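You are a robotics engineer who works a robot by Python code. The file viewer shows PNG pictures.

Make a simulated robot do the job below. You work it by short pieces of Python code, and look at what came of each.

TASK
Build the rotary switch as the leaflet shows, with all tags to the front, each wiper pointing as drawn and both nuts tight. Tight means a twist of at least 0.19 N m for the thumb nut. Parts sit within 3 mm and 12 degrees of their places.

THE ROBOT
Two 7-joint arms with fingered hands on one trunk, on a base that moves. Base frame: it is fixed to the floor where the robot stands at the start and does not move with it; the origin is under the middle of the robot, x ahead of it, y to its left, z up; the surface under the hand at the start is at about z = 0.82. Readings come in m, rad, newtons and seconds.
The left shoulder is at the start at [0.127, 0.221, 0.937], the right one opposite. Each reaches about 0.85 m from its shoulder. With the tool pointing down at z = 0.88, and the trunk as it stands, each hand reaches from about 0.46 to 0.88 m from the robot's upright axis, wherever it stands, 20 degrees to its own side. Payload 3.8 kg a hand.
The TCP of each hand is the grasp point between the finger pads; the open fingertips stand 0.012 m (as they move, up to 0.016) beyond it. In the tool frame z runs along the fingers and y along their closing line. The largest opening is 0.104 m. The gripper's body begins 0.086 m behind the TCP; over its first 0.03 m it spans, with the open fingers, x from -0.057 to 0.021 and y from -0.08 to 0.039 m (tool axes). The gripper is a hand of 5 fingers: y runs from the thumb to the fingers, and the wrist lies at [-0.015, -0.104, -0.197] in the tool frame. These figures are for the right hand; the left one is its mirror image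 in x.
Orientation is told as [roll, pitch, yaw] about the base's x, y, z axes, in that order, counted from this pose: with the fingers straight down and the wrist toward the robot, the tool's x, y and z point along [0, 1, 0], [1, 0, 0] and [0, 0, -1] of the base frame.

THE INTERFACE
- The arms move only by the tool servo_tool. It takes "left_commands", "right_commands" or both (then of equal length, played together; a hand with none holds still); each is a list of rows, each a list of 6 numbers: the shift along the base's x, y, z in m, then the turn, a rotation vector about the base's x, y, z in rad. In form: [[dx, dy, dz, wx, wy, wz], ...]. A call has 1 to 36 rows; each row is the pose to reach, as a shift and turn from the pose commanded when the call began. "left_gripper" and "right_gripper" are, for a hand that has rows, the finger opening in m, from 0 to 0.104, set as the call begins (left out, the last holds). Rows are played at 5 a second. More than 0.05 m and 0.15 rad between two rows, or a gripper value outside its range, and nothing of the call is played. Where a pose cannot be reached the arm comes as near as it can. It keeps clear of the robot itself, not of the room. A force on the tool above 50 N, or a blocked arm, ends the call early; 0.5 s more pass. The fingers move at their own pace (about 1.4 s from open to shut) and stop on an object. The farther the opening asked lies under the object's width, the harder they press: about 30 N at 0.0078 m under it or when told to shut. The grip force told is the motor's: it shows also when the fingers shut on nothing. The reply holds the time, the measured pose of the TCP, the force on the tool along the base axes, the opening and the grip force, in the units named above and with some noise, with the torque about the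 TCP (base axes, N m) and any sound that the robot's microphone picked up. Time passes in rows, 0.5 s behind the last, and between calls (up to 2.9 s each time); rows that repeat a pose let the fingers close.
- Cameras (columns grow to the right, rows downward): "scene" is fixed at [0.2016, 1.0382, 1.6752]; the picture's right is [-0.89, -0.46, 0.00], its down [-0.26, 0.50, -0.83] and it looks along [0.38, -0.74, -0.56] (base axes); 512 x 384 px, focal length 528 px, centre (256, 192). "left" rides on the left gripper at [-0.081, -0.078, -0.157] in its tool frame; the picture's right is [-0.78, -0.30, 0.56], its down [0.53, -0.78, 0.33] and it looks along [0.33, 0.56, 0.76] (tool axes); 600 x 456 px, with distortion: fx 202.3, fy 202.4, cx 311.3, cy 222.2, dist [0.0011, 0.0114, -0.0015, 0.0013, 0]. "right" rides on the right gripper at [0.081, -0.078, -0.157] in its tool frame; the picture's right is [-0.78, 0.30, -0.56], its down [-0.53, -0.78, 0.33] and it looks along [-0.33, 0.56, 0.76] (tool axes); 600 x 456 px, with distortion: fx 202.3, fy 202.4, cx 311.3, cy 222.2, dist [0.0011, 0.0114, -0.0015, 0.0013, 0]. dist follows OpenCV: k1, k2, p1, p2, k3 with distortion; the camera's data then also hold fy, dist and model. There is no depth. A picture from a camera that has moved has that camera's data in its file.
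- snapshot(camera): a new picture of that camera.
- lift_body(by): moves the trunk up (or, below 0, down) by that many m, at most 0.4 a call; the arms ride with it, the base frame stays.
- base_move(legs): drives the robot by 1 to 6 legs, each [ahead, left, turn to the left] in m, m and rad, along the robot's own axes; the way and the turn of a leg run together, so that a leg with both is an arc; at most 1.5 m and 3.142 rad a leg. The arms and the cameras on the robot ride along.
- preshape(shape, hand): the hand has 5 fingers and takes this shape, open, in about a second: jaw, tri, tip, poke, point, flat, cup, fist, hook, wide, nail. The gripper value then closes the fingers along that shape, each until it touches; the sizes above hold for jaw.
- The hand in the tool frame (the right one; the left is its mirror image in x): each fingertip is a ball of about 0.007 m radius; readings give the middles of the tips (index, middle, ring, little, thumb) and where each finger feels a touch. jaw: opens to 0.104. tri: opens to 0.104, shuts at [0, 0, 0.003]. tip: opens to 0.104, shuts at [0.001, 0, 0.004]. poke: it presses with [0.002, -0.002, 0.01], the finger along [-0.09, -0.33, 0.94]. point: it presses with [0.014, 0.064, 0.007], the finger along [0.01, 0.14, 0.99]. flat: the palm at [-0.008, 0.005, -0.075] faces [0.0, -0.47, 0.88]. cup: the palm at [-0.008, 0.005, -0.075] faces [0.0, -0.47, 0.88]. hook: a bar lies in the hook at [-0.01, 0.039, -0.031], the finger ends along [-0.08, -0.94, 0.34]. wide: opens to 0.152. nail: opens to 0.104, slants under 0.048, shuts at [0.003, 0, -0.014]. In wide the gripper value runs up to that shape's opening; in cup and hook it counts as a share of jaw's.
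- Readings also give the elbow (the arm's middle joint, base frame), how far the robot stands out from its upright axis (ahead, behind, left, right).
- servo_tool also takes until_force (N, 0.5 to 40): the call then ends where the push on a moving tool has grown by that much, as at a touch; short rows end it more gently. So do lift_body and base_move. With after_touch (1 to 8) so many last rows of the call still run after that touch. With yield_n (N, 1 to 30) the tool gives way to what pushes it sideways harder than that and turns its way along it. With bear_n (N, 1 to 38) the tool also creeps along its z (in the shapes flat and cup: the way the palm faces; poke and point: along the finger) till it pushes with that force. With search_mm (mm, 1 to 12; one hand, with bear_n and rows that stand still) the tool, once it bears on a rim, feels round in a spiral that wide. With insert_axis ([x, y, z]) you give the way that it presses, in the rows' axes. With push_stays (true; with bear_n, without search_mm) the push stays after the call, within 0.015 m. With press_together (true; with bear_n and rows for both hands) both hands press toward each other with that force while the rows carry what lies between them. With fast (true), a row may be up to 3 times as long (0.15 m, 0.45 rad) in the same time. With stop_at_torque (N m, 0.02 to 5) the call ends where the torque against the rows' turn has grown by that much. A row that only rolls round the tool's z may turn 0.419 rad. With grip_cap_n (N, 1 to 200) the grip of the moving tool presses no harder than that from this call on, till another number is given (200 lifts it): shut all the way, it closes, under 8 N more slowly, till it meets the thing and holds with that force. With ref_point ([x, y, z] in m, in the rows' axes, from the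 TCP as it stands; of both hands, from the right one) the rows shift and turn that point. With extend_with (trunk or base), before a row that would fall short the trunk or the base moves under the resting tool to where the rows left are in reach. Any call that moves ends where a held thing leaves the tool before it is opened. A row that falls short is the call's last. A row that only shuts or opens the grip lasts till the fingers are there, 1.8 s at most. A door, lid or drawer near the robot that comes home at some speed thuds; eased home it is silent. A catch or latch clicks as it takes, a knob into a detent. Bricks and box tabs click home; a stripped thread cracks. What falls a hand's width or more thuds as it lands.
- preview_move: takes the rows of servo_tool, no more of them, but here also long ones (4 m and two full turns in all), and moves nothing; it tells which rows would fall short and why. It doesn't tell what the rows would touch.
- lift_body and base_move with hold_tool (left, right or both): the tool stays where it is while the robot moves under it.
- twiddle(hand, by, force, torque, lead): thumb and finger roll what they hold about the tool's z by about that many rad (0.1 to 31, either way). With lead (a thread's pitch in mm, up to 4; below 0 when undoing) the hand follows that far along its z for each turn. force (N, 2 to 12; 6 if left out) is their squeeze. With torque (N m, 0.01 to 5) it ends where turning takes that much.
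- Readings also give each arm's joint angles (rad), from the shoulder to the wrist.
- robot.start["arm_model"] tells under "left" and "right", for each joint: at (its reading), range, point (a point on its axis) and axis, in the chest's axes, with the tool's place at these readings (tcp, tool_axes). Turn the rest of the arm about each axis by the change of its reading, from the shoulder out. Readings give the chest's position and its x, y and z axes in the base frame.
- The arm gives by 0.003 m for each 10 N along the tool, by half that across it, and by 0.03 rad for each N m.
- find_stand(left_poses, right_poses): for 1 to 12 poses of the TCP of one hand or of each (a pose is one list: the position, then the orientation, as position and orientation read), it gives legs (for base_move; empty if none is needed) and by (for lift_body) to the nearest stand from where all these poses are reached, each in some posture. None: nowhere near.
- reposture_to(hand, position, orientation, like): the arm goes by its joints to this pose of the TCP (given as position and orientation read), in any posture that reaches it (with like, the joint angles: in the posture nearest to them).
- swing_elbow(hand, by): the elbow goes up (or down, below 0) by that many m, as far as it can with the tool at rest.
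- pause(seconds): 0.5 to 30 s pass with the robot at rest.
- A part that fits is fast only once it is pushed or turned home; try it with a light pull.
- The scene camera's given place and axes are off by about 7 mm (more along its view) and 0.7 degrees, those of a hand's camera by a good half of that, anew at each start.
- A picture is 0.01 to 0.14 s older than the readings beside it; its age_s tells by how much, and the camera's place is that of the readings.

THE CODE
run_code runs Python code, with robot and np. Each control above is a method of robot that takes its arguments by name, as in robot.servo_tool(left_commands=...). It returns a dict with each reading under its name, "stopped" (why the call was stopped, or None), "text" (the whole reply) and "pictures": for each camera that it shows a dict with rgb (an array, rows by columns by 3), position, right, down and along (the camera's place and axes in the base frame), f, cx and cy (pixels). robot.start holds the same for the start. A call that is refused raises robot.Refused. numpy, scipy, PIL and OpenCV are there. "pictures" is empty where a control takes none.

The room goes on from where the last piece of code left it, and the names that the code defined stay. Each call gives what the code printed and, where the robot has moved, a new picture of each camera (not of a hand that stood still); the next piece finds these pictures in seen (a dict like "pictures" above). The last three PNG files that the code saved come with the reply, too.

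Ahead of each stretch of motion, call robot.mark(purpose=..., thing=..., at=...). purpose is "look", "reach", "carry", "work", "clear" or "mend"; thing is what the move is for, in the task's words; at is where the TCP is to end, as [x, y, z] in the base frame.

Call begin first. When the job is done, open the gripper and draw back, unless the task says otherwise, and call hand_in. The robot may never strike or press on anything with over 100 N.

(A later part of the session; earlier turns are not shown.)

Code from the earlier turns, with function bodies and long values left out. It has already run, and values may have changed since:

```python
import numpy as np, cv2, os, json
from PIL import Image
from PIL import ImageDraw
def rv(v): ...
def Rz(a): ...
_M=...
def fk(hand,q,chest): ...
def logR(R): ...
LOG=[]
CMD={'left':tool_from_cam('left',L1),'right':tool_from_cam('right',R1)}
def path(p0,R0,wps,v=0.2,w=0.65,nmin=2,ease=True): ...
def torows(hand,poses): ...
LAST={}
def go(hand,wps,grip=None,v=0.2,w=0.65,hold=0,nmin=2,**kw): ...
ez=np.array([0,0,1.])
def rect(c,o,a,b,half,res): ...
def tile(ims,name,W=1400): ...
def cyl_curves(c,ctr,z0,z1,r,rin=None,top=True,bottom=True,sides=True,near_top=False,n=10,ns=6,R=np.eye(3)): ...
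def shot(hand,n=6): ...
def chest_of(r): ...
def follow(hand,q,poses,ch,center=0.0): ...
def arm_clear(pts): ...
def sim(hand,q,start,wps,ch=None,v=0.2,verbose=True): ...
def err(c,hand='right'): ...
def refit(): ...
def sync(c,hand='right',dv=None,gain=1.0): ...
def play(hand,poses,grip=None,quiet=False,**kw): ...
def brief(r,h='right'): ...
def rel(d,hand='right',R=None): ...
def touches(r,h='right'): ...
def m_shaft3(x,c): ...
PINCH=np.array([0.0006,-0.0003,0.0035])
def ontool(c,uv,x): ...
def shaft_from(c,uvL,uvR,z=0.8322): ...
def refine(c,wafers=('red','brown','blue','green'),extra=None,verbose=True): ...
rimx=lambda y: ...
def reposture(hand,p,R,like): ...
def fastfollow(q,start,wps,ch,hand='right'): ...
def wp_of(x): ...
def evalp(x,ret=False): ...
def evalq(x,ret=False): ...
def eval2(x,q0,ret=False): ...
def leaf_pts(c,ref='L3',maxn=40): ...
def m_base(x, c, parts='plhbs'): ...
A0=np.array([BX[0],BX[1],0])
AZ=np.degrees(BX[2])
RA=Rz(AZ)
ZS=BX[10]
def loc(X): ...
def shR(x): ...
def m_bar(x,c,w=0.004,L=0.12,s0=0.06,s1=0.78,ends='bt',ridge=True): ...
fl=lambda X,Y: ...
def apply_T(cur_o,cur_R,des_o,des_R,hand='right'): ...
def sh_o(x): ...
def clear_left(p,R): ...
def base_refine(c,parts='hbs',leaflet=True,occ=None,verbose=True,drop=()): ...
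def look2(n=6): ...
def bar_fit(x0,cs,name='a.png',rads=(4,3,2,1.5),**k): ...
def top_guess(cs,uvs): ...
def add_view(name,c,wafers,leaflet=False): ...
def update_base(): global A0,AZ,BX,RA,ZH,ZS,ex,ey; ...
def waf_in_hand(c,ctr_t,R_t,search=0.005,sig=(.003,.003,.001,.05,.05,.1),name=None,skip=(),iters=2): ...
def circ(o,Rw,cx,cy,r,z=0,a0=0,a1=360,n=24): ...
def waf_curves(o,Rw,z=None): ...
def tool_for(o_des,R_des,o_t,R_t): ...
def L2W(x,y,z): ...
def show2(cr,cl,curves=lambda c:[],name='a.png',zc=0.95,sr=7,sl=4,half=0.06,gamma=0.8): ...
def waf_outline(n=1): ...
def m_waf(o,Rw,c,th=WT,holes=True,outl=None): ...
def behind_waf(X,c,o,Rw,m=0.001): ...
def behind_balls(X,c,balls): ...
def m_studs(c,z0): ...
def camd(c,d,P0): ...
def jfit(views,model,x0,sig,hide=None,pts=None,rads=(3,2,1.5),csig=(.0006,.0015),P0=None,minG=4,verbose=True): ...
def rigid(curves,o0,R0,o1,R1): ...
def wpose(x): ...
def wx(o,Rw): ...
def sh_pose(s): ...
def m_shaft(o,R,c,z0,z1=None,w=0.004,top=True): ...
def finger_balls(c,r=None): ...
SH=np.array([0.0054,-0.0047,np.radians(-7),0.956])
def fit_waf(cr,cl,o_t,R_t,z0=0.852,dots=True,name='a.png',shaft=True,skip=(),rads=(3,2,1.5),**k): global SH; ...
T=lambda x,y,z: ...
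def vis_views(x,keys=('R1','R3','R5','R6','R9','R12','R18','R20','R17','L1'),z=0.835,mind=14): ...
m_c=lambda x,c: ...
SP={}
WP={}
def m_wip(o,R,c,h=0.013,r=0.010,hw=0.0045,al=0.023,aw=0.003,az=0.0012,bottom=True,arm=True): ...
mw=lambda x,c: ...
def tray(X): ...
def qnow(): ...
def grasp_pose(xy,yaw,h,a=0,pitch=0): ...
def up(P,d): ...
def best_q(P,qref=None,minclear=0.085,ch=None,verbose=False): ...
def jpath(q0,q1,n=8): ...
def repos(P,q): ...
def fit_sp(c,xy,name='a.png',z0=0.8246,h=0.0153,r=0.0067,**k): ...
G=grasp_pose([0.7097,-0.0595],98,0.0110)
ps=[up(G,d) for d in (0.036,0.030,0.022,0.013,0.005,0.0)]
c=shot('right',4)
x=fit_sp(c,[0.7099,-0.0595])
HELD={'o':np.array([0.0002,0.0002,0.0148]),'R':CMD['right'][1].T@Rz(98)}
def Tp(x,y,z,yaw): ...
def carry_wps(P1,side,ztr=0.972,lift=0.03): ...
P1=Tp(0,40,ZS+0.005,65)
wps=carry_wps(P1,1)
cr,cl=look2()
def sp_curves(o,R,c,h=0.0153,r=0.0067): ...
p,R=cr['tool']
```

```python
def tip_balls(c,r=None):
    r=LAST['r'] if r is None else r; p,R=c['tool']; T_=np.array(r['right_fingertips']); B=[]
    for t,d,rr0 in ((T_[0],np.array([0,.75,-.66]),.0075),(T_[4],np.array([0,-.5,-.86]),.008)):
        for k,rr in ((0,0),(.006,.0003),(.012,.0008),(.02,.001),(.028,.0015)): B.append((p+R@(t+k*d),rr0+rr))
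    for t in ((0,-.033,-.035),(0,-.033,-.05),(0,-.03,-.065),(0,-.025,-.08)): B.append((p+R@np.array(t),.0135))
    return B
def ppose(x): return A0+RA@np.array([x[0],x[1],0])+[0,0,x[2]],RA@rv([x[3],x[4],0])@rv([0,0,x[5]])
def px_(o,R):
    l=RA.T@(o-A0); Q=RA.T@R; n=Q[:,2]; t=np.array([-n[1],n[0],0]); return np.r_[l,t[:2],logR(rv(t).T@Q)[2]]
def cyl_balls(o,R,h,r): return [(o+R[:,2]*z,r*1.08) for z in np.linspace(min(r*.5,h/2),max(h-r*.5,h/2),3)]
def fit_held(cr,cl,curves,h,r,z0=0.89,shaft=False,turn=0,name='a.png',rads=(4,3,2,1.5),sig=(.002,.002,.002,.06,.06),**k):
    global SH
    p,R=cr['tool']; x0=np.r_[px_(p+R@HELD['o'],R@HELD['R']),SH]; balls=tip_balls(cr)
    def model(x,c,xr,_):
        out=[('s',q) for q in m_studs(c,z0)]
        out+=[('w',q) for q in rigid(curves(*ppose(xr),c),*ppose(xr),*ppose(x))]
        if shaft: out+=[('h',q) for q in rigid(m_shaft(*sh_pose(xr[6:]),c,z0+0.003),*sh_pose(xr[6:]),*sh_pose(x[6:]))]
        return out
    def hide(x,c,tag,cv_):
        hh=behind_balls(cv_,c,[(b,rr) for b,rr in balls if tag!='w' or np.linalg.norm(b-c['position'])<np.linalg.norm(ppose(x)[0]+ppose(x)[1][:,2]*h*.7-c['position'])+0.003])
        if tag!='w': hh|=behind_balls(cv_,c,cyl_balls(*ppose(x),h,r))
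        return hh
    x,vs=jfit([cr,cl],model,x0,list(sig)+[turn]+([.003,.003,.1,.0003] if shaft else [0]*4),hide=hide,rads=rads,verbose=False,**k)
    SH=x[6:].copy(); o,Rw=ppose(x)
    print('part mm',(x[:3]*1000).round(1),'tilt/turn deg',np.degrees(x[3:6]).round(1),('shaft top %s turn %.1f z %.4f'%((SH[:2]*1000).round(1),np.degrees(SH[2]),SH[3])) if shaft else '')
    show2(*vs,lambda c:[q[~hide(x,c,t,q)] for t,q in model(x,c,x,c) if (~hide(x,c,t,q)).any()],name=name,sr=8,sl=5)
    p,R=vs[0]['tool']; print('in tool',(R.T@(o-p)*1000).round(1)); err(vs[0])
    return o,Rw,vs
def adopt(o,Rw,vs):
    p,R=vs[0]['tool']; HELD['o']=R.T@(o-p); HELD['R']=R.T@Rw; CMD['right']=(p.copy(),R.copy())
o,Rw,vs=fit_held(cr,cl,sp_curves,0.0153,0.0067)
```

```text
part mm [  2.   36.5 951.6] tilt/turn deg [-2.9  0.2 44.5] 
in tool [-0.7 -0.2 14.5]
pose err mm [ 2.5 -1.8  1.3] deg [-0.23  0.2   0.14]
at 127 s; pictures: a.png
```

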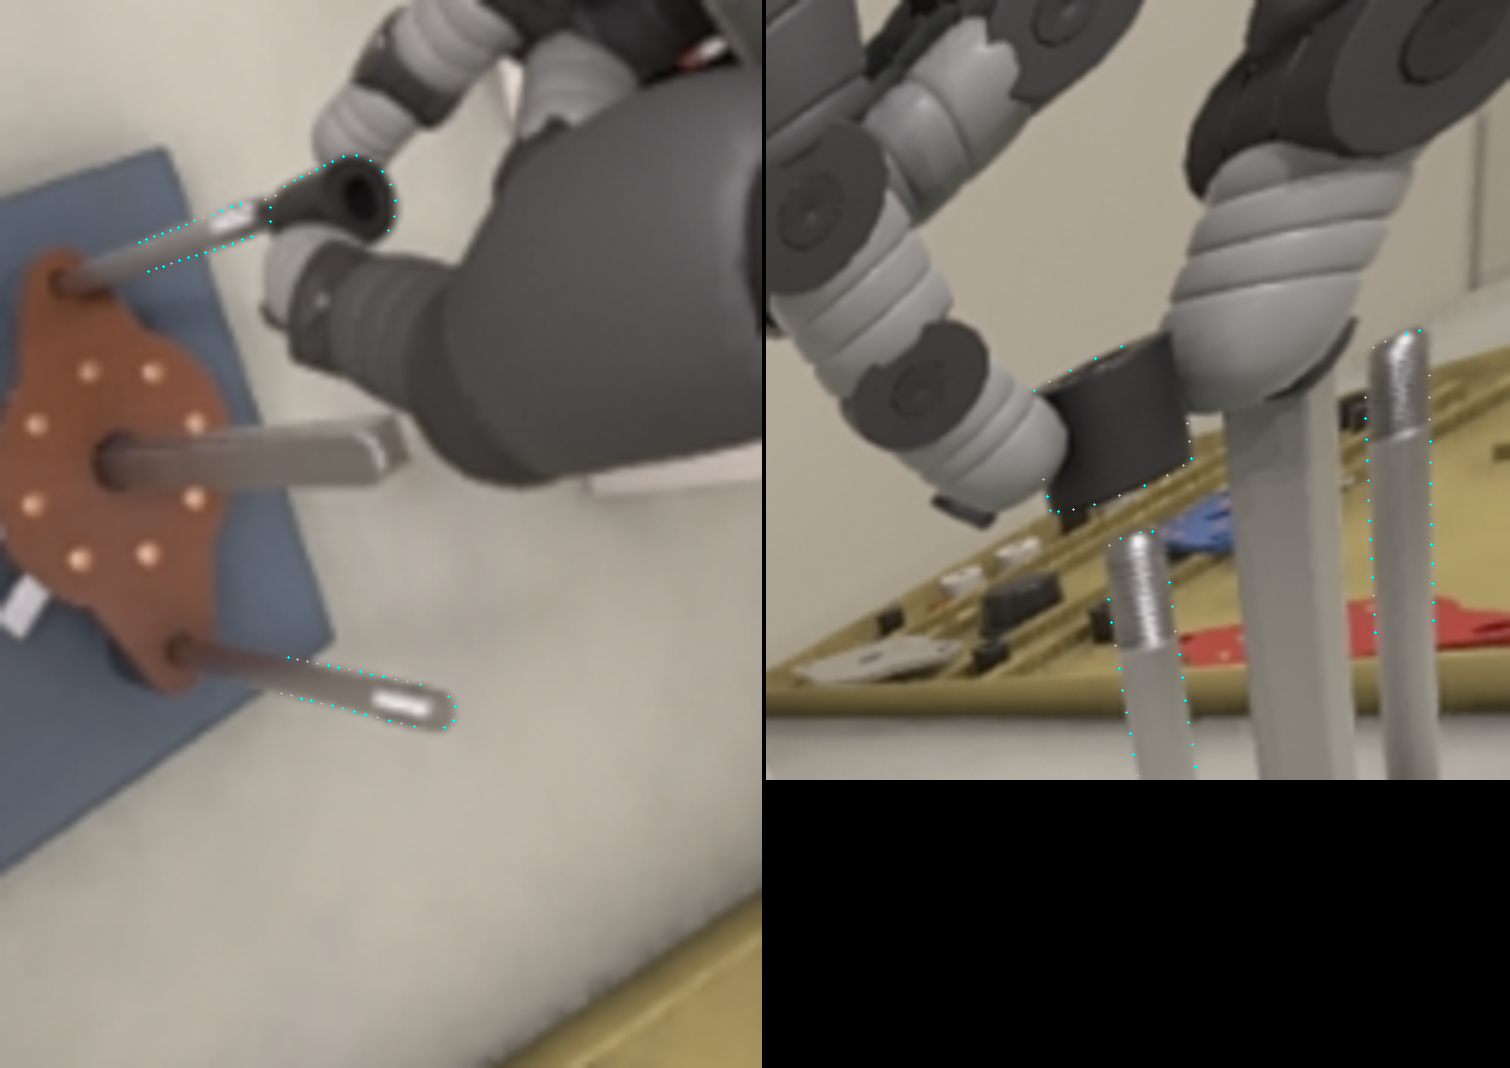

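```python
adopt(o,Rw,vs)
yw=AZ+44.5
r=play('right',[Tp(0.8,38.6,ZS+0.005,yw),Tp(0,40,ZS+0.003,yw),Tp(0,40,ZS+0.002,yw)])
cr,cl=look2(); o,Rw,vs=fit_held(cr,cl,sp_curves,0.0153,0.0067); print(AZ)
```

```text
t 127.9 p [620.4 188.1 959.9] cmd [622.1 188.  961.7] F [-0.5, 0.9, 1.1] T [-0.01, 0.02, -0.01] w 0.0077 g 3.9 elb [ 0.57 -0.24  1.09]
    idx [ 0.8 12.4  4.4] thumb [  1.1 -11.4   3.4] touch [[-0.0006, 0.0071, 0.0037], None, None, None, [0.0006, -0.0058, 0.0033]]
refine n 17 [ 0.6  0.1 -0.9  1.   1.2 -0.5] rms 0.13
refine n 29 [ 1.2 -0.6  0.8  0.1 -0.1 -1.3] rms 0.07
part mm [ -0.7  40.6 945.8] tilt/turn deg [-1.5  1.3 44.3] 
in tool [-0.9 -0.5 14.8]
pose err mm [-0.9  0.6 -1. ] deg [ 0.13 -0.22 -0.2 ]
20.575278743823542
at 128 s; pictures: scene, right, a.png
```

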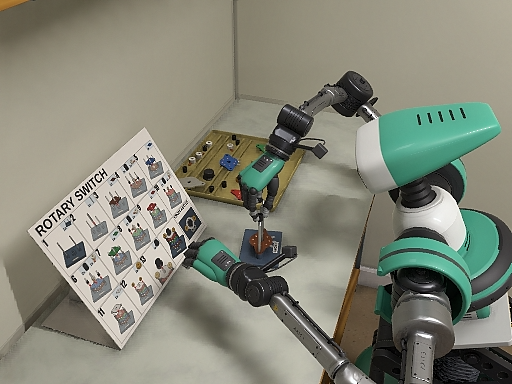

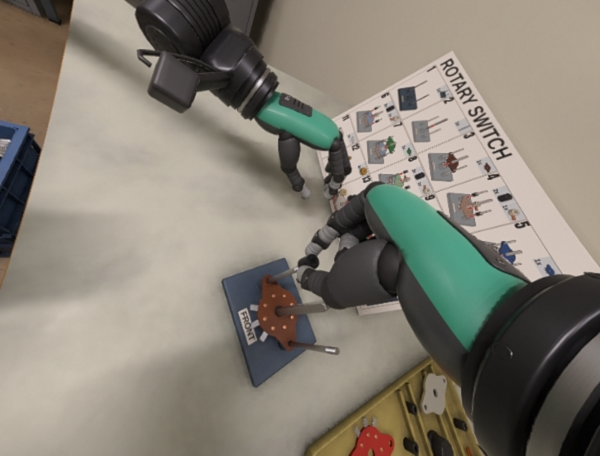

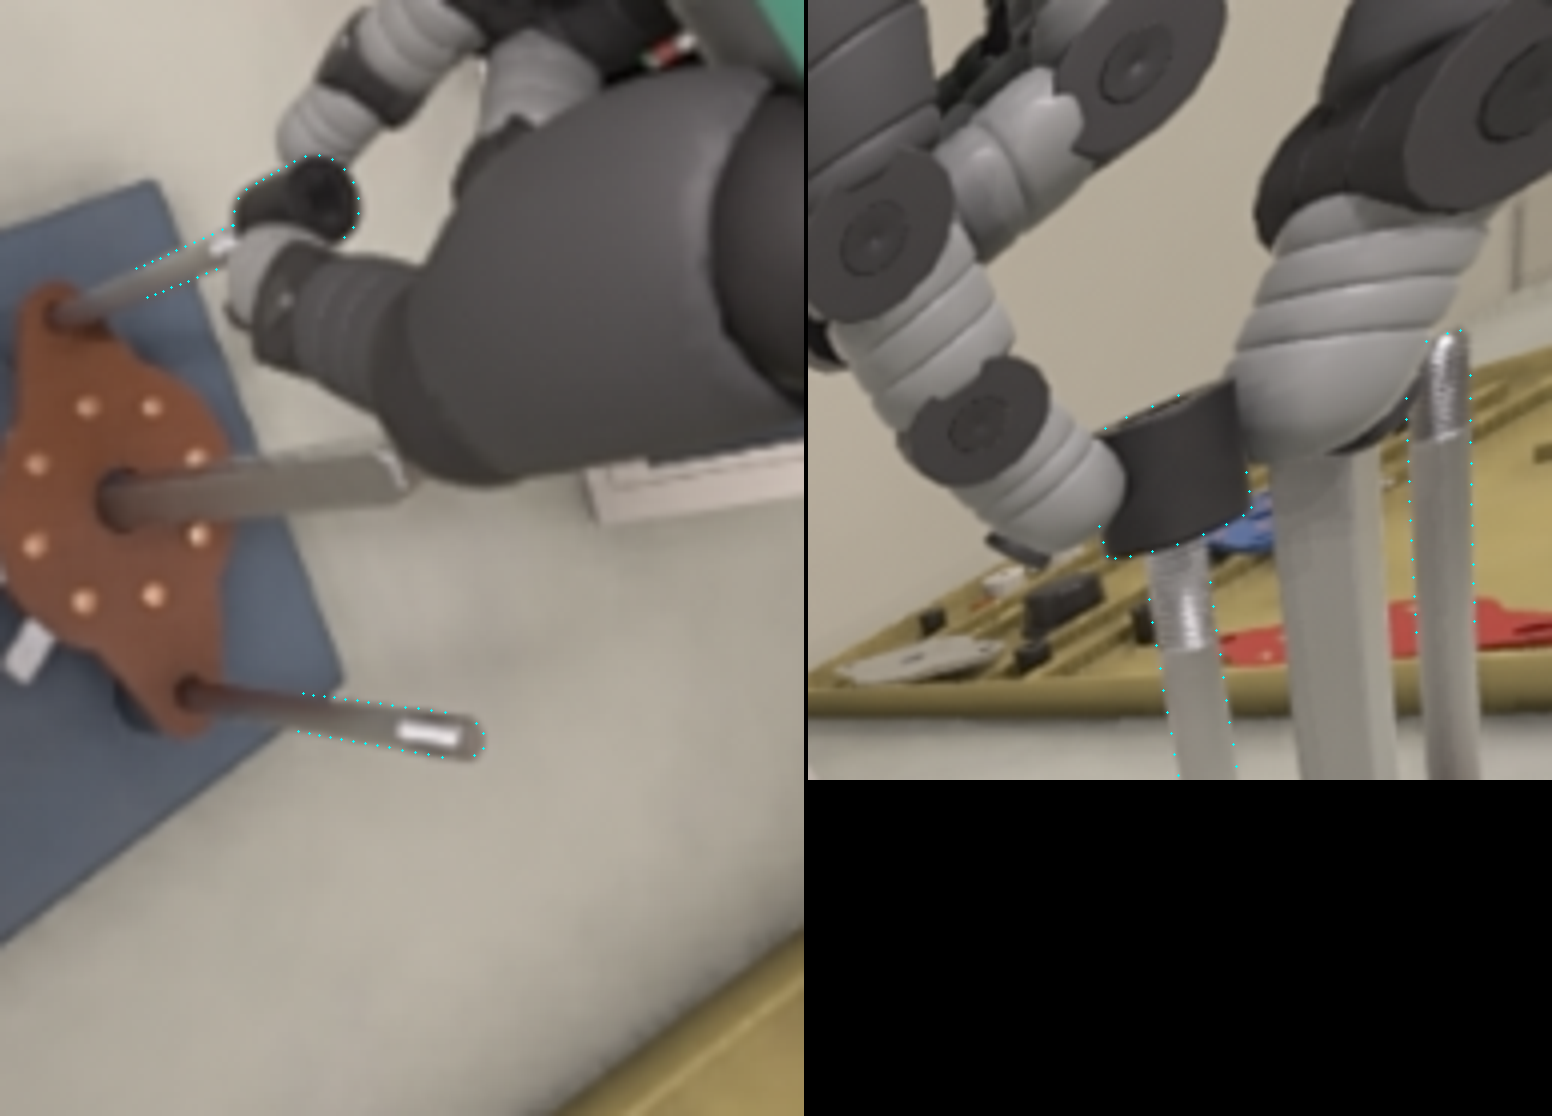

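```python
def adopt(o,Rw,vs,gain=1.0):
    p,R=vs[0]['tool']; HELD['o']=R.T@(o-p); HELD['R']=R.T@Rw; p0,R0=CMD['right']; CMD['right']=(p0+gain*(p-p0),rv(gain*logR(R@R0.T))@R0)
def shift_to(o,x,y,zs,gain=1.0):
    """poses that keep the hand's orientation and bring the part's underside to local x,y"""
    p,R=CMD['right']; d=(L2W(x,y,0)-o)*[1,1,0]*gain
    return [(p+d+[0,0,z-o[2]],R) for z in zs]
ps=shift_to(o,0,40,[ZS+0.0008,ZS-0.0005,ZS-0.003,ZS-0.007,ZS-0.011],gain=0.9)
robot.mark(purpose='carry',thing='spacer',at=ps[-1][0].round(4).tolist())
r=play('right',ps,until_force=2.5)
cr,cl=look2(); o,Rw,vs=fit_held(cr,cl,sp_curves,0.0153,0.0067)
```

```text
t 129.4 p [621.5 188.1 947.7] cmd [622.8 187.7 950. ] F [0.3, -0.3, 0.0] T [0.02, -0.01, 0.02] w 0.0077 g 3.8 elb [ 0.57 -0.25  1.09]
    idx [ 0.8 12.4  4.4] thumb [ -0.1 -11.    3. ] touch [[-0.0008, 0.0073, 0.0037], None, None, None, [0.0008, -0.0055, 0.0026]]
refine n 18 [ 0.9  0.1 -0.5  1.9  1.1 -0.6] rms 0.11
refine n 29 [ 1.3 -0.6  0.7  0.1 -0.1 -1.4] rms 0.06
part mm [ -0.4  40.5 932.9] tilt/turn deg [-1.4  1.4 44.3] 
in tool [-1.2 -0.3 14.9]
pose err mm [-1.8  0.8 -2.1] deg [ 0.11 -0.16 -0.22]
at 129 s; pictures: scene, right, a.png
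```

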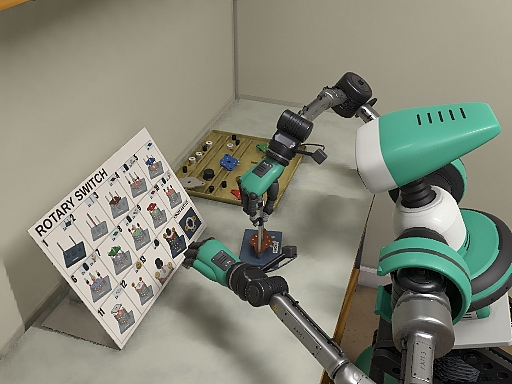

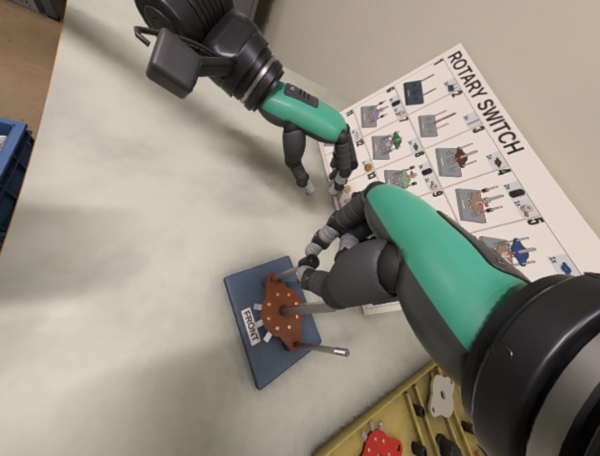

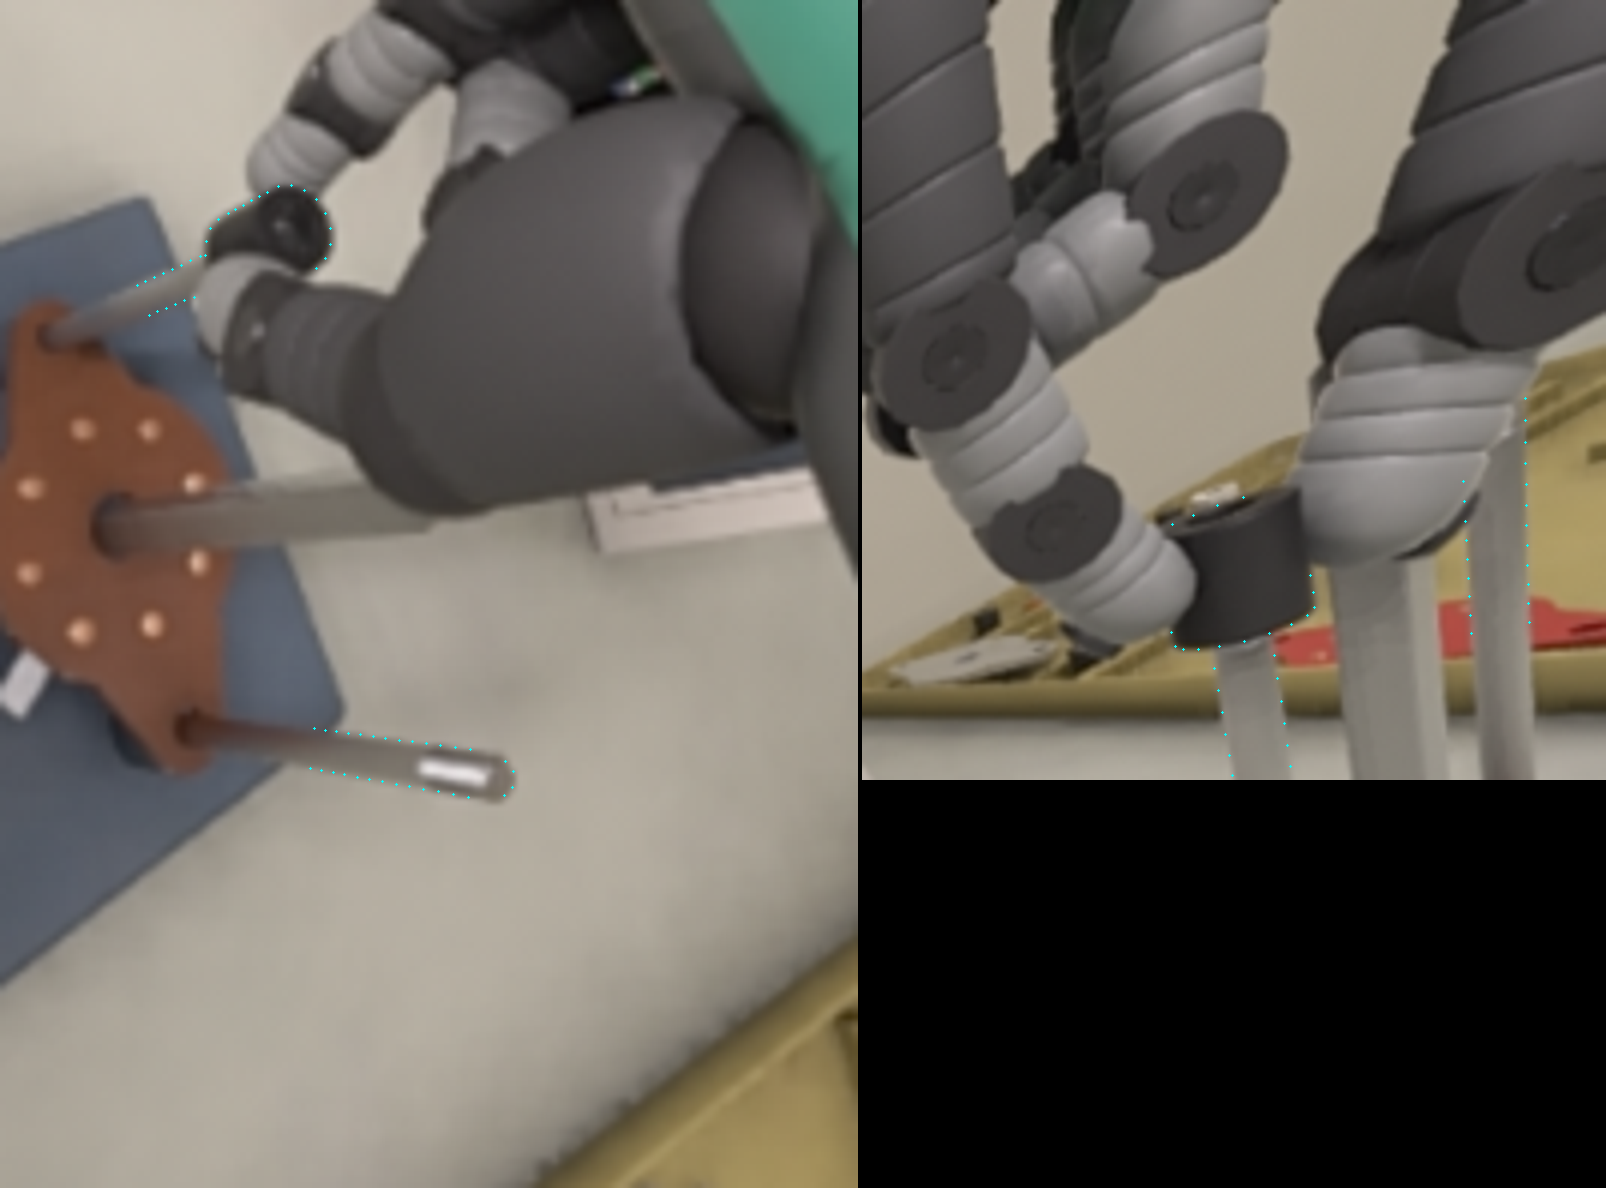

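```python
CMD['right']=(CMD['right'][0]-np.array([2.5,-1.8,1.3])/1000,rv(-np.radians([-0.23,0.2,0.14]))@CMD['right'][1])
def ease(wps,v=0.2,w=0.65,tail=(0.35,0.1,0.0)):
    """rows along the waypoints, with the last stretch eased out"""
    ps=path(*CMD['right'],wps,v=v,w=w); (pa,Ra),(pb,Rb)=ps[-2],ps[-1]; wv=logR(Ra@Rb.T)
    return ps[:-1]+[(pb+k*(pa-pb),rv(k*wv)@Rb) for k in tail]
def fetch_wps(G,side,ztr=0.972,app=0.035):
    p,R=CMD['right']; p1,R1=G; w=logR(R1@R.T); zt=ztr+0.013
    d=(p1-p)[:2]; L=np.linalg.norm(d); e=d/L; f=lambda s,z,k:(np.r_[p[:2]+e*s,z],rv(w*k)@R)
    s1=0.12 if side>0 else 0.08 if side==0 else 0.05
    return [(np.r_[p[:2],zt-0.008],R),f(0.02,zt,0.03),f(s1,zt,0.35),f(s1+0.7*(L-s1),p1[2]+app+0.3*(zt-p1[2]-app)+0.01,0.9),up(G,app),G]
def check(ps,every=3):
    ch=chest_of(LOG[-1]); rg=_M['right'][5]; o=follow('right',qnow(),ps,ch)
    print('rows',len(ps),'min clear %.3f'%min(arm_clear(x[2]) for x in o),'min margin %.2f'%min(np.minimum(x[0]-rg[:,0],rg[:,1]-x[0]).min() for x in o),'max err %.4f'%max(x[1] for x in o),'end q',o[-1][0].round(2),'elbow',o[-1][2][3].round(2))
    r=robot.preview_move(right_commands=torows('right',ps[-36:] if len(ps)<=36 else ps[::-1][::2][::-1])); print(r['text'].split('\nright finger')[0][:300])
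G=grasp_pose(SP['c'],94,0.0110); ps=[CMD['right']]+ease(fetch_wps(G,1)); check(ps)
print(np.array([x[0] for x in ps]).round(3))
```

```text
rows 16 min clear 0.077 min margin 0.35 max err 0.0001 end q [ 2.13  0.67 -1.47  1.11  2.12 -1.43 -1.  ] elbow [ 0.6  -0.31  0.97]
every row is in reach
[[ 0.62   0.189  0.949]
 [ 0.62   0.189  0.965]
 [ 0.628  0.182  0.984]
 [ 0.656  0.154  0.985]
 [ 0.683  0.126  0.985]
 [ 0.709  0.1    0.985]
 [ 0.735  0.074  0.977]
 [ 0.76   0.049  0.96 ]
 [ 0.784  0.025  0.94 ]
 [ 0.807  0.001  0.919]
 [ 0.835 -0.027  0.9  ]
 [ 0.853 -0.045  0.877]
 [ 0.854 -0.045  0.852]
 [ 0.854 -0.045  0.844]
 [ 0.854 -0.045  0.841]
 [ 0.854 -0.045  0.839]]
at 129 s; pictures: scene
```

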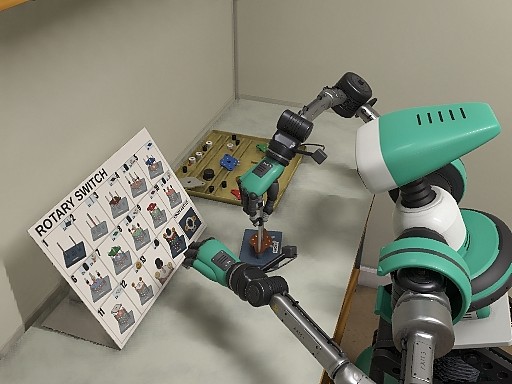

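```python
def fetch_rows(G,side,app=0.03,still=1,tail=(0.020,0.011,0.005,0.0015,0.0),**k):
    wps=fetch_wps(G,side,app=app,**k)[:-1]
    return [CMD['right']]*still+path(*CMD['right'],wps,v=0.2,w=0.65)+[up(G,d) for d in tail]
def at_pick(xy,h=0.0153,r=0.0067,waf=('red','blue','green'),name='a.png',**k):
    c=shot('right',6); err(c); p,R=c['tool']; x=fit_sp(c,xy,h=h,r=r,name=name,**k); 
    print('pinch-level centre in tool',((R.T@(np.array([x[0],x[1],0.8246+0.011])-p))*1000).round(1)); return c,x
G=grasp_pose(SP['c'],97,0.0110); ps=fetch_rows(G,1)
robot.mark(purpose='clear',thing='spacer',at=ps[2][0].round(4).tolist())
robot.mark(purpose='reach',thing='spacer',at=G[0].round(4).tolist())
r=play('right',ps,grip=0.025)
c,x=at_pick(SP['c'])
cl=shot('left',3); Image.fromarray(np.clip(cl['f32'],0,255).astype(np.uint8)).crop((400,0,600,340)).resize((500,850),Image.BICUBIC).save('b.png')
```

```text
t 134.6 p [855.5 -44.7 837.7] cmd [853.6 -45.3 839.5] F [-0.4, 0.3, -0.7] T [-0.03, 0.01, 0.0] w 0.0254 g 0.0 elb [ 0.6  -0.31  0.96]
    idx [-0.2 20.   4.4] thumb [ -0.8 -21.6   2.3] touch None
pose err mm [ 0.7  1.1 -0.5] deg [ 0.21  0.06 -0.19]
[853.  -45.6 824.6  15.3   6.9] +- [0.1 0.1 0.  0.  0.1] rms 0.15
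pinch-level centre in tool [ 1.5 -1.2  3.4]
at 135 s; pictures: scene, right, a.png, b.png
```

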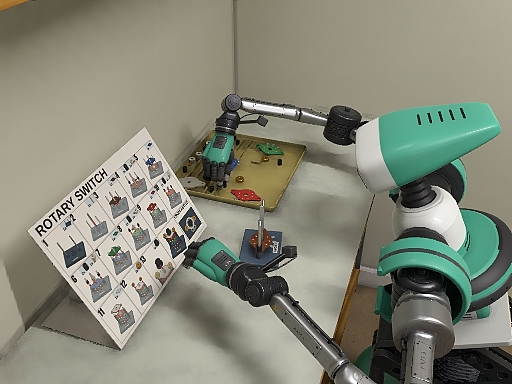

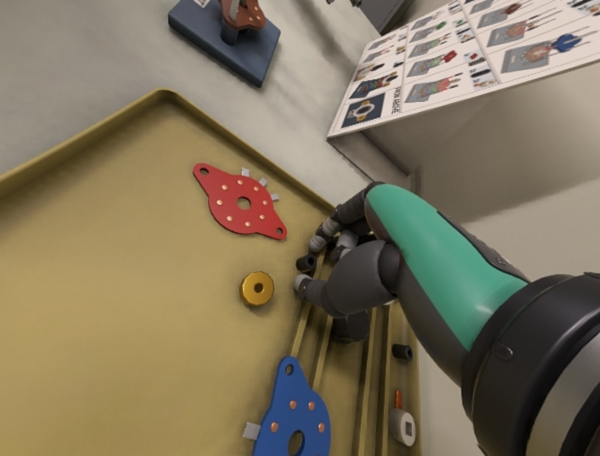

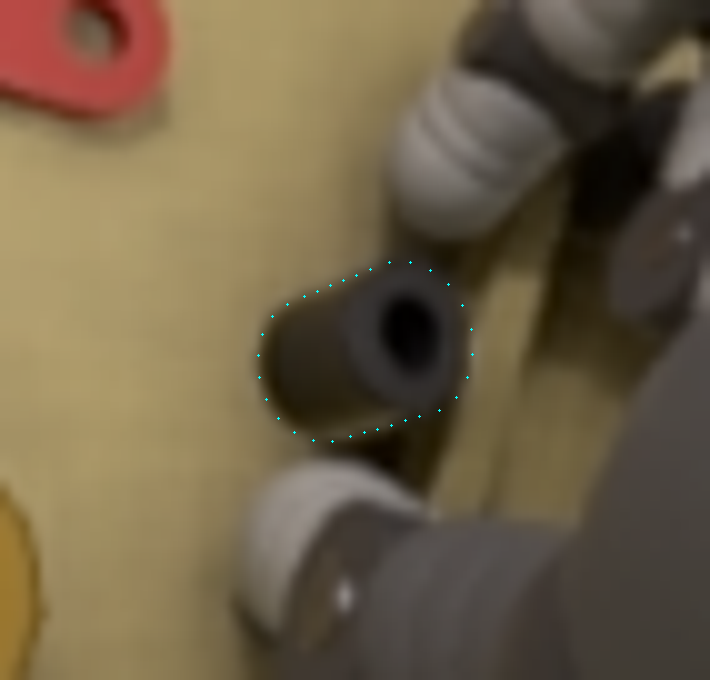

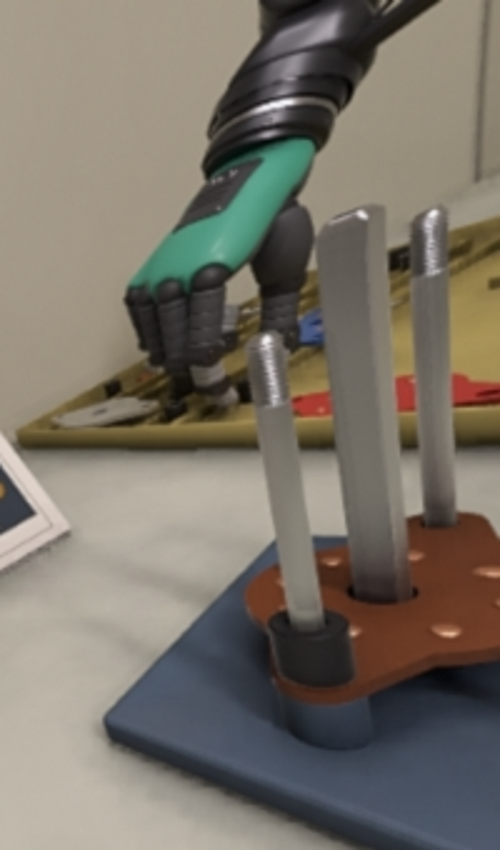

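```python
def close_on(c,x,hp=0.011,cap=8,gain=0.8,zb=0.8246):
    p,R=c['tool']; X=np.array([x[0],x[1],zb+hp]); d=(X-(p+R@PINCH))*[1,1,0]*gain
    if np.linalg.norm(d)<0.0006: d*=0
    P=(CMD['right'][0]+d,CMD['right'][1]); r=play('right',[P,P] if d.any() else [P],grip=0.0,grip_cap_n=cap)
    t=r['right_touch']; ok=t is not None and t[0] is not None and t[4] is not None
    HELD['o']=R.T@(np.array([x[0],x[1],zb])-(p+d/gain)); return r,ok
BIAS=np.array([0.0005,-0.001,0.0])
def carry_to(P1,side,tail=(0.010,0.005,0.002,0.0005,0.0),**k):
    P1=(P1[0]-BIAS,P1[1]); wps=carry_wps(P1,side,**k)[:-2]+[up(P1,0.016)]
    ps=path(*CMD['right'],wps,v=0.2,w=0.65)+[up(P1,d) for d in tail]
    return ps
r,ok=close_on(c,x); HELD['R']=CMD['right'][1].T@Rz(97); print(ok,HELD['o'])
if ok:
    P1=Tp(0,-40,ZS+0.004,62); ps=carry_to(P1,-1); check(ps)
    robot.mark(purpose='carry',thing='spacer',at=P1[0].round(4).tolist())
    r=play('right',ps); cr,cl=look2(); o,Rw,vs=fit_held(cr,cl,sp_curves,0.0153,0.0067)
```

```text
t 136.3 p [853.8 -46.8 837.7] cmd [853.  -46.1 839.5] F [-0.2, -0.3, 0.6] T [0.04, -0.01, 0.02] w 0.0097 g 7.9 elb [ 0.6  -0.31  0.96]
    idx [ 0.5 13.3  4.4] thumb [  1.2 -11.6   2.4] touch [[0.0009, 0.008, 0.0046], None, None, None, [0.0028, -0.0045, 0.0025]]
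True [ 0.0006 -0.0003  0.0144]
rows 16 min clear 0.078 min margin 0.38 max err 0.0001 end q [ 2.57  0.6  -1.51  1.84  1.87 -1.2   0.44] elbow [ 0.57 -0.3   1.07]
every row is in reach
t 139.9 p [652.1 112.6 962.2] cmd [650.7 114.2 963.5] F [-0.2, -0.6, 0.1] T [-0.02, -0.04, 0.01] w 0.0105 g 7.8 elb [ 0.56 -0.3   1.08]
    idx [ 0.9 12.2  4.4] thumb [  1.2 -11.6   2.4] touch [[0.0008, 0.0085, 0.0046], None, None, None, [0.0025, -0.0049, 0.0027]]
refine n 20 [ 0.9  0.1 -0.2 -0.   0.4 -0.8] rms 0.09
refine n 29 [ 1.2 -0.6  0.8  0.1 -0.2 -1.3] rms 0.07
part mm [  0.1 -37.7 949.2] tilt/turn deg [-3.7  1.9 41.5] 
in tool [ 2.1  0.9 13.8]
pose err mm [ 0.6 -0.7 -0.5] deg [0.2  0.05 0.03]
at 140 s; pictures: scene, right, a.png
```

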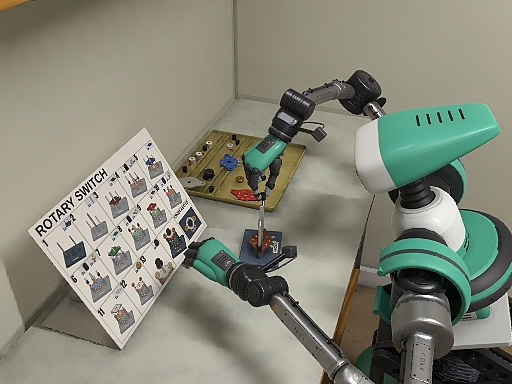

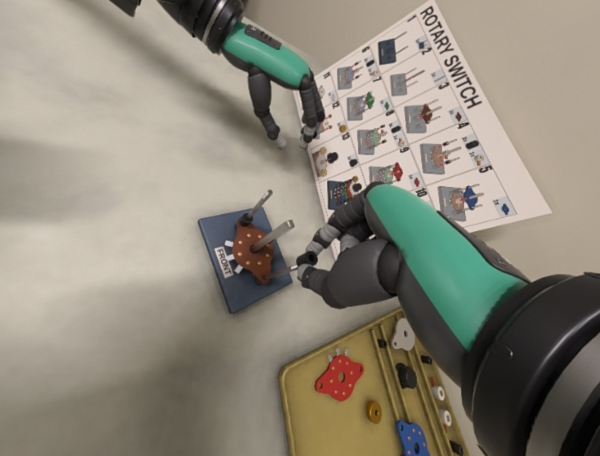

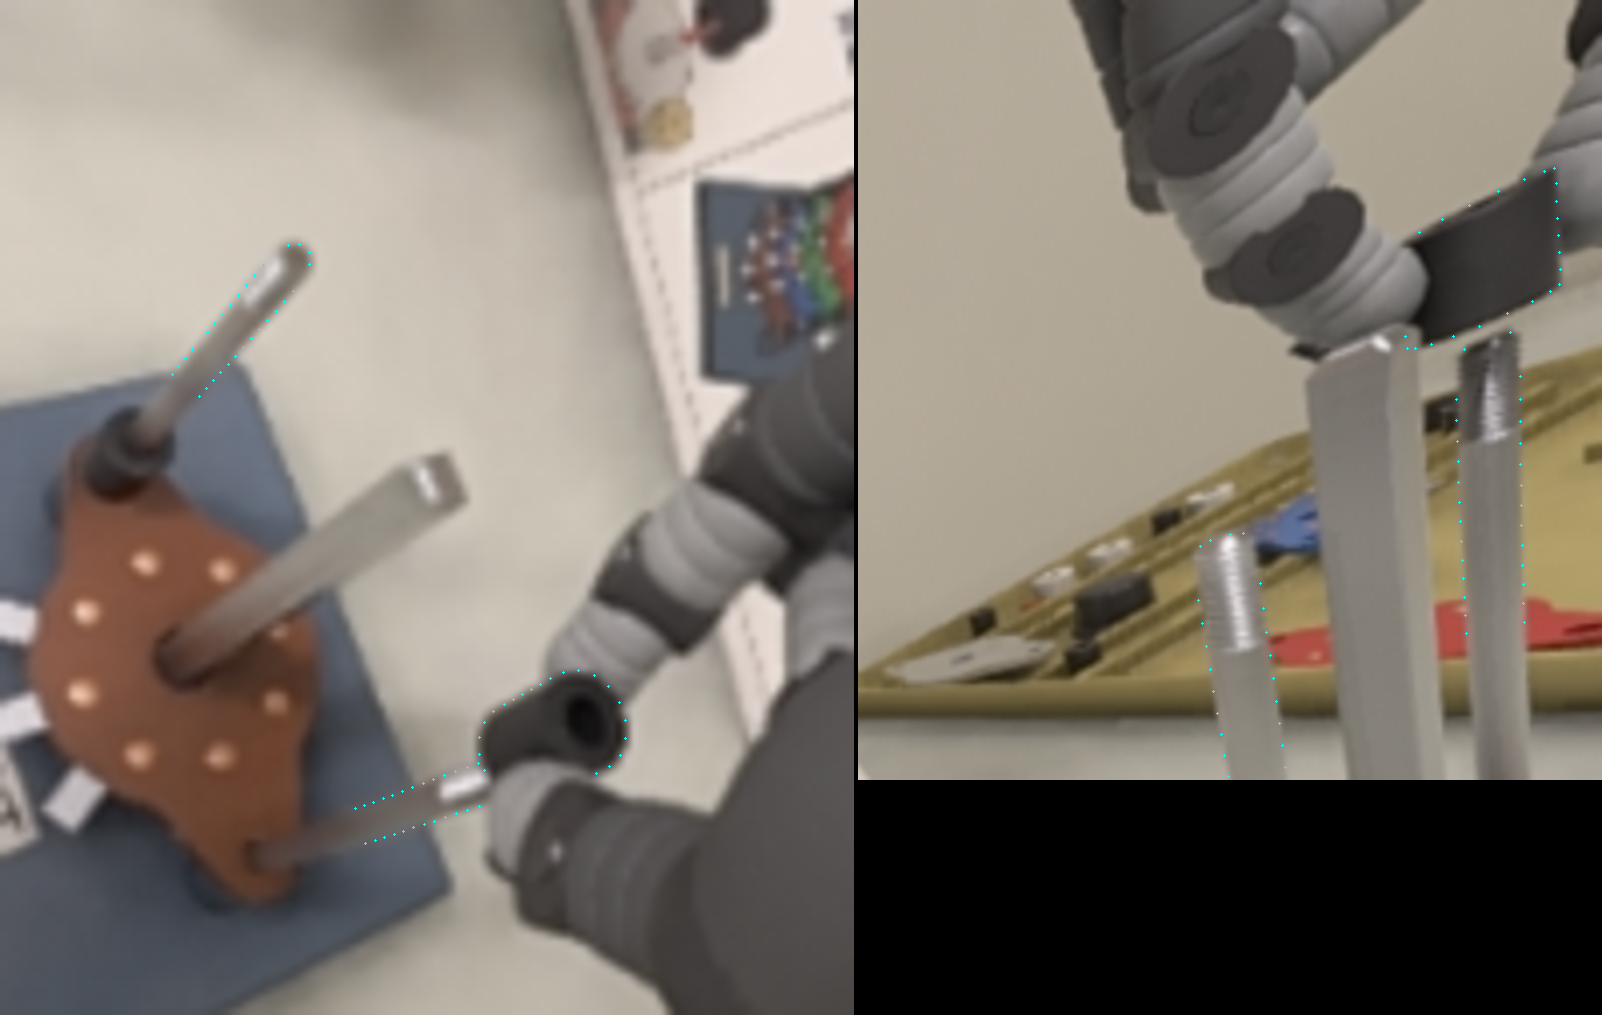

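```python
def place_rows(o,Rw,vs,x,y,zs,turn=None,tg=0.7,gain=1.0):
    """rows that bring the part's underside to local x,y at heights zs, righting it"""
    n=Rw[:,2]; w=np.cross(n,ez)*tg
    if np.linalg.norm(w)<np.radians(1.0): w*=0
    Q=rv(w)
    if turn is not None: Q=Rz(turn)@Q
    p,R=CMD['right']; pv=vs[0]['tool'][0]; off=Q@(pv-o)+(p-pv); xy=o+(L2W(x,y,0)-o)*gain
    return [(np.array([xy[0],xy[1],z])+off,Q@R) for z in zs]
ps=place_rows(o,Rw,vs,0,-40,[ZS+0.0035,ZS+0.002,ZS+0.0005,ZS-0.001,ZS-0.003,ZS-0.007,ZS-0.011])
robot.mark(purpose='carry',thing='spacer',at=ps[-1][0].round(4).tolist())
p,R=vs[0]['tool']; HELD['o']=R.T@(o-p); HELD['R']=R.T@Rw
r=play('right',ps,until_force=2.5)
cr,cl=look2(); o,Rw,vs=fit_held(cr,cl,sp_curves,0.0153,0.0067)
```

```text
t 142.0 p [651.4 110.8 950.4] cmd [651.3 111.4 948.3] F [0.0, -0.7, -0.5] T [0.03, 0.01, -0.02] w 0.0107 g 8.6 elb [ 0.56 -0.32  1.06]
    idx [ 0.9 12.2  4.4] thumb [  1.2 -11.6   2.4] touch [[0.0018, 0.008, 0.0034], None, None, None, [0.002, -0.0054, 0.0036]]
refine n 20 [ 1.  -0.9 -0.9  0.8  1.3 -2. ] rms 0.1
refine n 29 [ 1.1 -0.7  0.8  0.3 -0.2 -1.3] rms 0.06
part mm [ -0.7 -39.6 935.9] tilt/turn deg [-0.5 -1.5 41.4] 
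in tool [ 2.1  0.9 14. ]
pose err mm [-0.3 -0.6  1.4] deg [ 0.01 -0.13  0.  ]
at 142 s; pictures: scene, right, a.png
```

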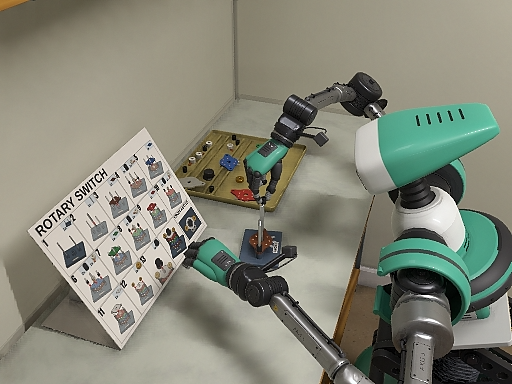

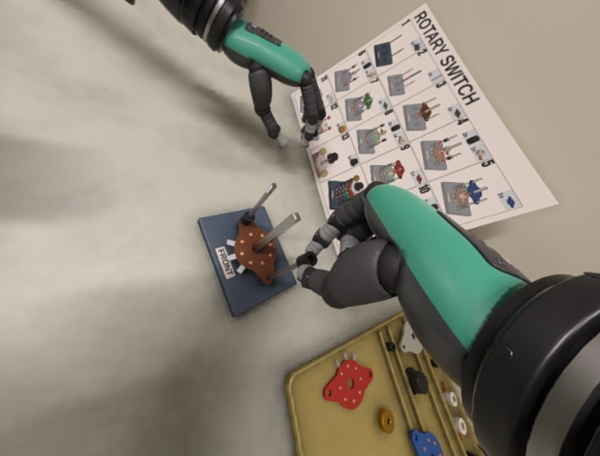

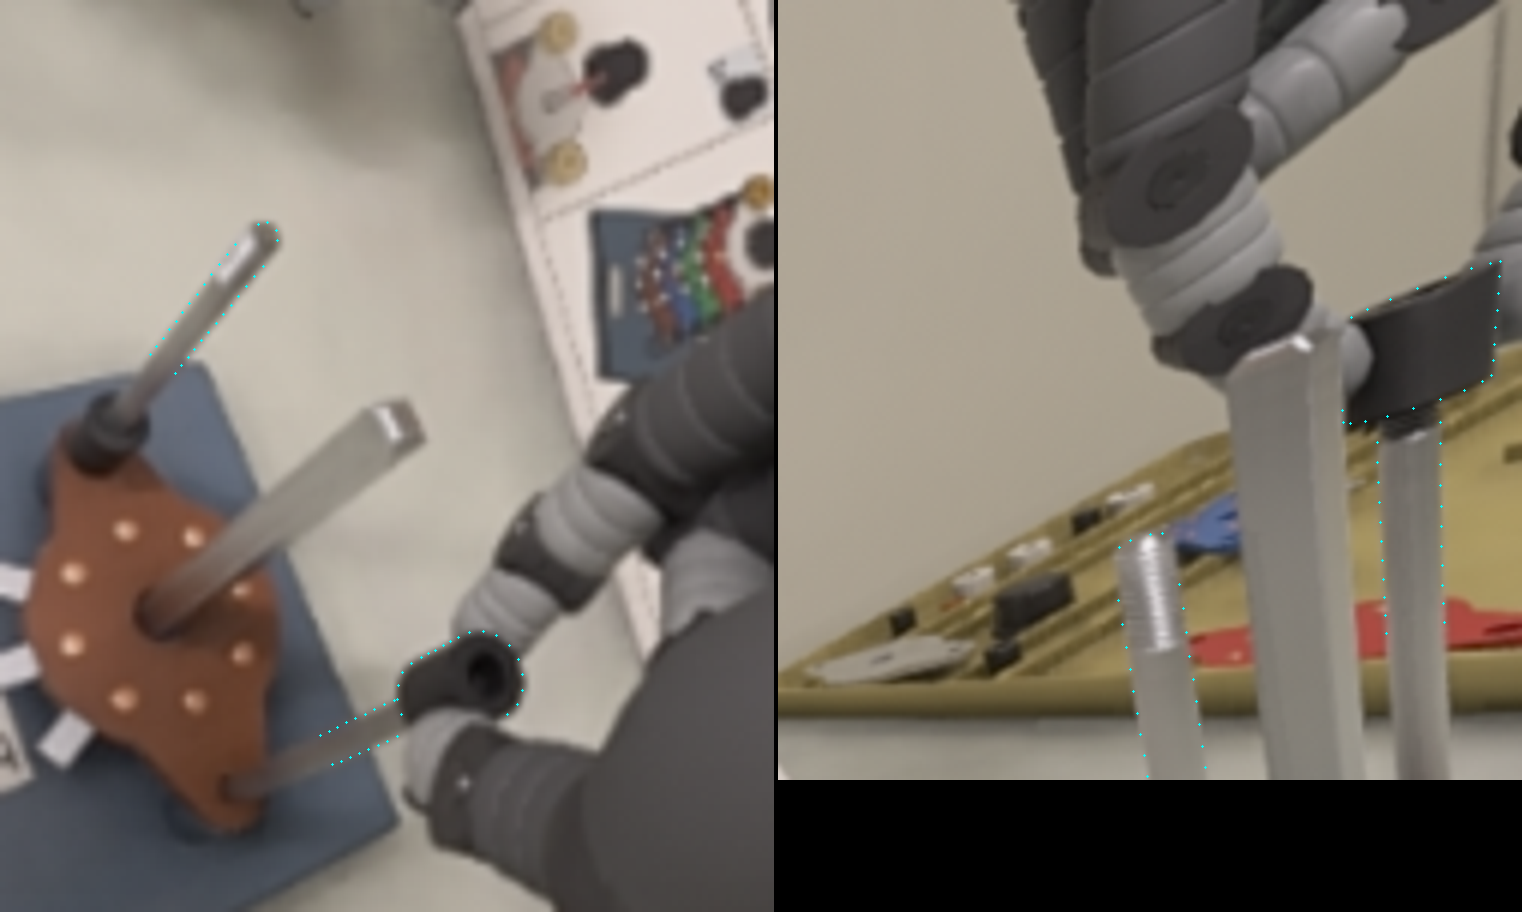

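```python
for nm,xy in (('W4',WP['4']),('h',SP['h']),('W3',WP['3']),('W2',WP['2']),('g',SP['g']),('e',SP['e'])):
    for a in (0,-15,-20,-25,-30,-35,-40):
        G=grasp_pose(xy,98,0.011,a=a); q=best_q(up(G,0.03)); q2=best_q(G)
        if q is not None and q2 is not None:
            pts=fk('right',q2,chest_of(LOG[-1]))[2]; print(nm,a,q2.round(2),'clear %.3f'%arm_clear(pts),pts[3].round(2))
```

```text
W4 -35 [ 2.2   0.62 -1.79  0.4   2.51 -1.3  -2.05] clear 0.076 [ 0.6  -0.3   0.97]
W4 -40 [ 2.22  0.78 -1.79  0.67  2.5  -1.14 -2.04] clear 0.077 [ 0.58 -0.34  0.97]
h -35 [ 2.24  0.67 -1.84  0.59  2.52 -1.19 -1.96] clear 0.079 [ 0.6  -0.31  0.98]
h -40 [ 2.25  0.78 -1.84  0.79  2.51 -1.05 -1.98] clear 0.080 [ 0.58 -0.34  0.98]
W3 -30 [ 2.24  0.56 -1.85  0.53  2.5  -1.24 -1.85] clear 0.080 [ 0.61 -0.28  0.98]
W3 -35 [ 2.28  0.68 -1.9   0.76  2.52 -1.07 -1.86] clear 0.083 [ 0.59 -0.31  0.99]
W3 -40 [ 2.29  0.77 -1.89  0.91  2.5  -0.95 -1.88] clear 0.083 [ 0.58 -0.34  0.98]
W2 -30 [ 2.23  0.51 -1.84  0.55  2.48 -1.19 -1.8 ] clear 0.080 [ 0.61 -0.27  0.98]
W2 -35 [ 2.27  0.63 -1.89  0.77  2.49 -1.03 -1.8 ] clear 0.083 [ 0.6  -0.3   0.99]
W2 -40 [ 2.31  0.71 -1.94  0.93  2.52 -0.89 -1.84] clear 0.085 [ 0.59 -0.32  0.99]
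g -25 [ 2.22  0.34 -1.84  0.4   2.47 -1.26 -1.71] clear 0.079 [ 0.62 -0.22  0.98]
g -30 [ 2.27  0.5  -1.89  0.7   2.48 -1.07 -1.68] clear 0.083 [ 0.61 -0.26  0.99]
g -35 [ 2.31  0.58 -1.94  0.88  2.49 -0.92 -1.69] clear 0.085 [ 0.6  -0.29  1.  ]
g -40 [ 2.35  0.65 -1.99  1.02  2.5  -0.79 -1.73] clear 0.088 [ 0.59 -0.31  1.  ]
e -20 [ 2.33  0.82 -1.94  0.64  2.5  -1.48 -1.85] clear 0.086 [ 0.57 -0.35  0.99]
e -25 [ 2.39  0.92 -2.    0.83  2.52 -1.34 -1.87] clear 0.090 [ 0.55 -0.38  0.99]
e -30 [ 2.42  1.01 -2.    0.97  2.5  -1.23 -1.89] clear 0.091 [ 0.54 -0.4   0.99]
e -35 [ 2.44  1.08 -2.01  1.09  2.49 -1.13 -1.93] clear 0.092 [ 0.52 -0.41  0.99]
e -40 [ 2.46  1.15 -2.02  1.19  2.49 -1.04 -1.98] clear 0.093 [ 0.51 -0.43  0.98]
at 142 s; pictures: none, as the robot has not moved
```

```python
p,R=vs[0]['tool']
ims=[]
for xo in (0.0,0.006):
    im,val,W=rect(vs[1],p+R@np.array([xo,0.005,-0.015]),R[:,1],R[:,2],0.04,0.0001)
    I=Image.fromarray(np.clip(im*1.2,0,255).astype(np.uint8)); d=ImageDraw.Draw(I)
    for y in range(-30,46,10):
        for z in range(-50,26,10):
            u=(y-5+40)*10; v=(z+15+40)*10; d.ellipse([u-2,v-2,u+2,v+2],fill=(0,255,255))
            if z==-50: d.text((u,2),str(y),fill=(255,0,0))
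            if y==-30: d.text((2,v),str(z),fill=(255,0,0))
    ims.append(I)
tile(ims,'a.png',W=1700)
```

```text
at 142 s; pictures: a.png
```

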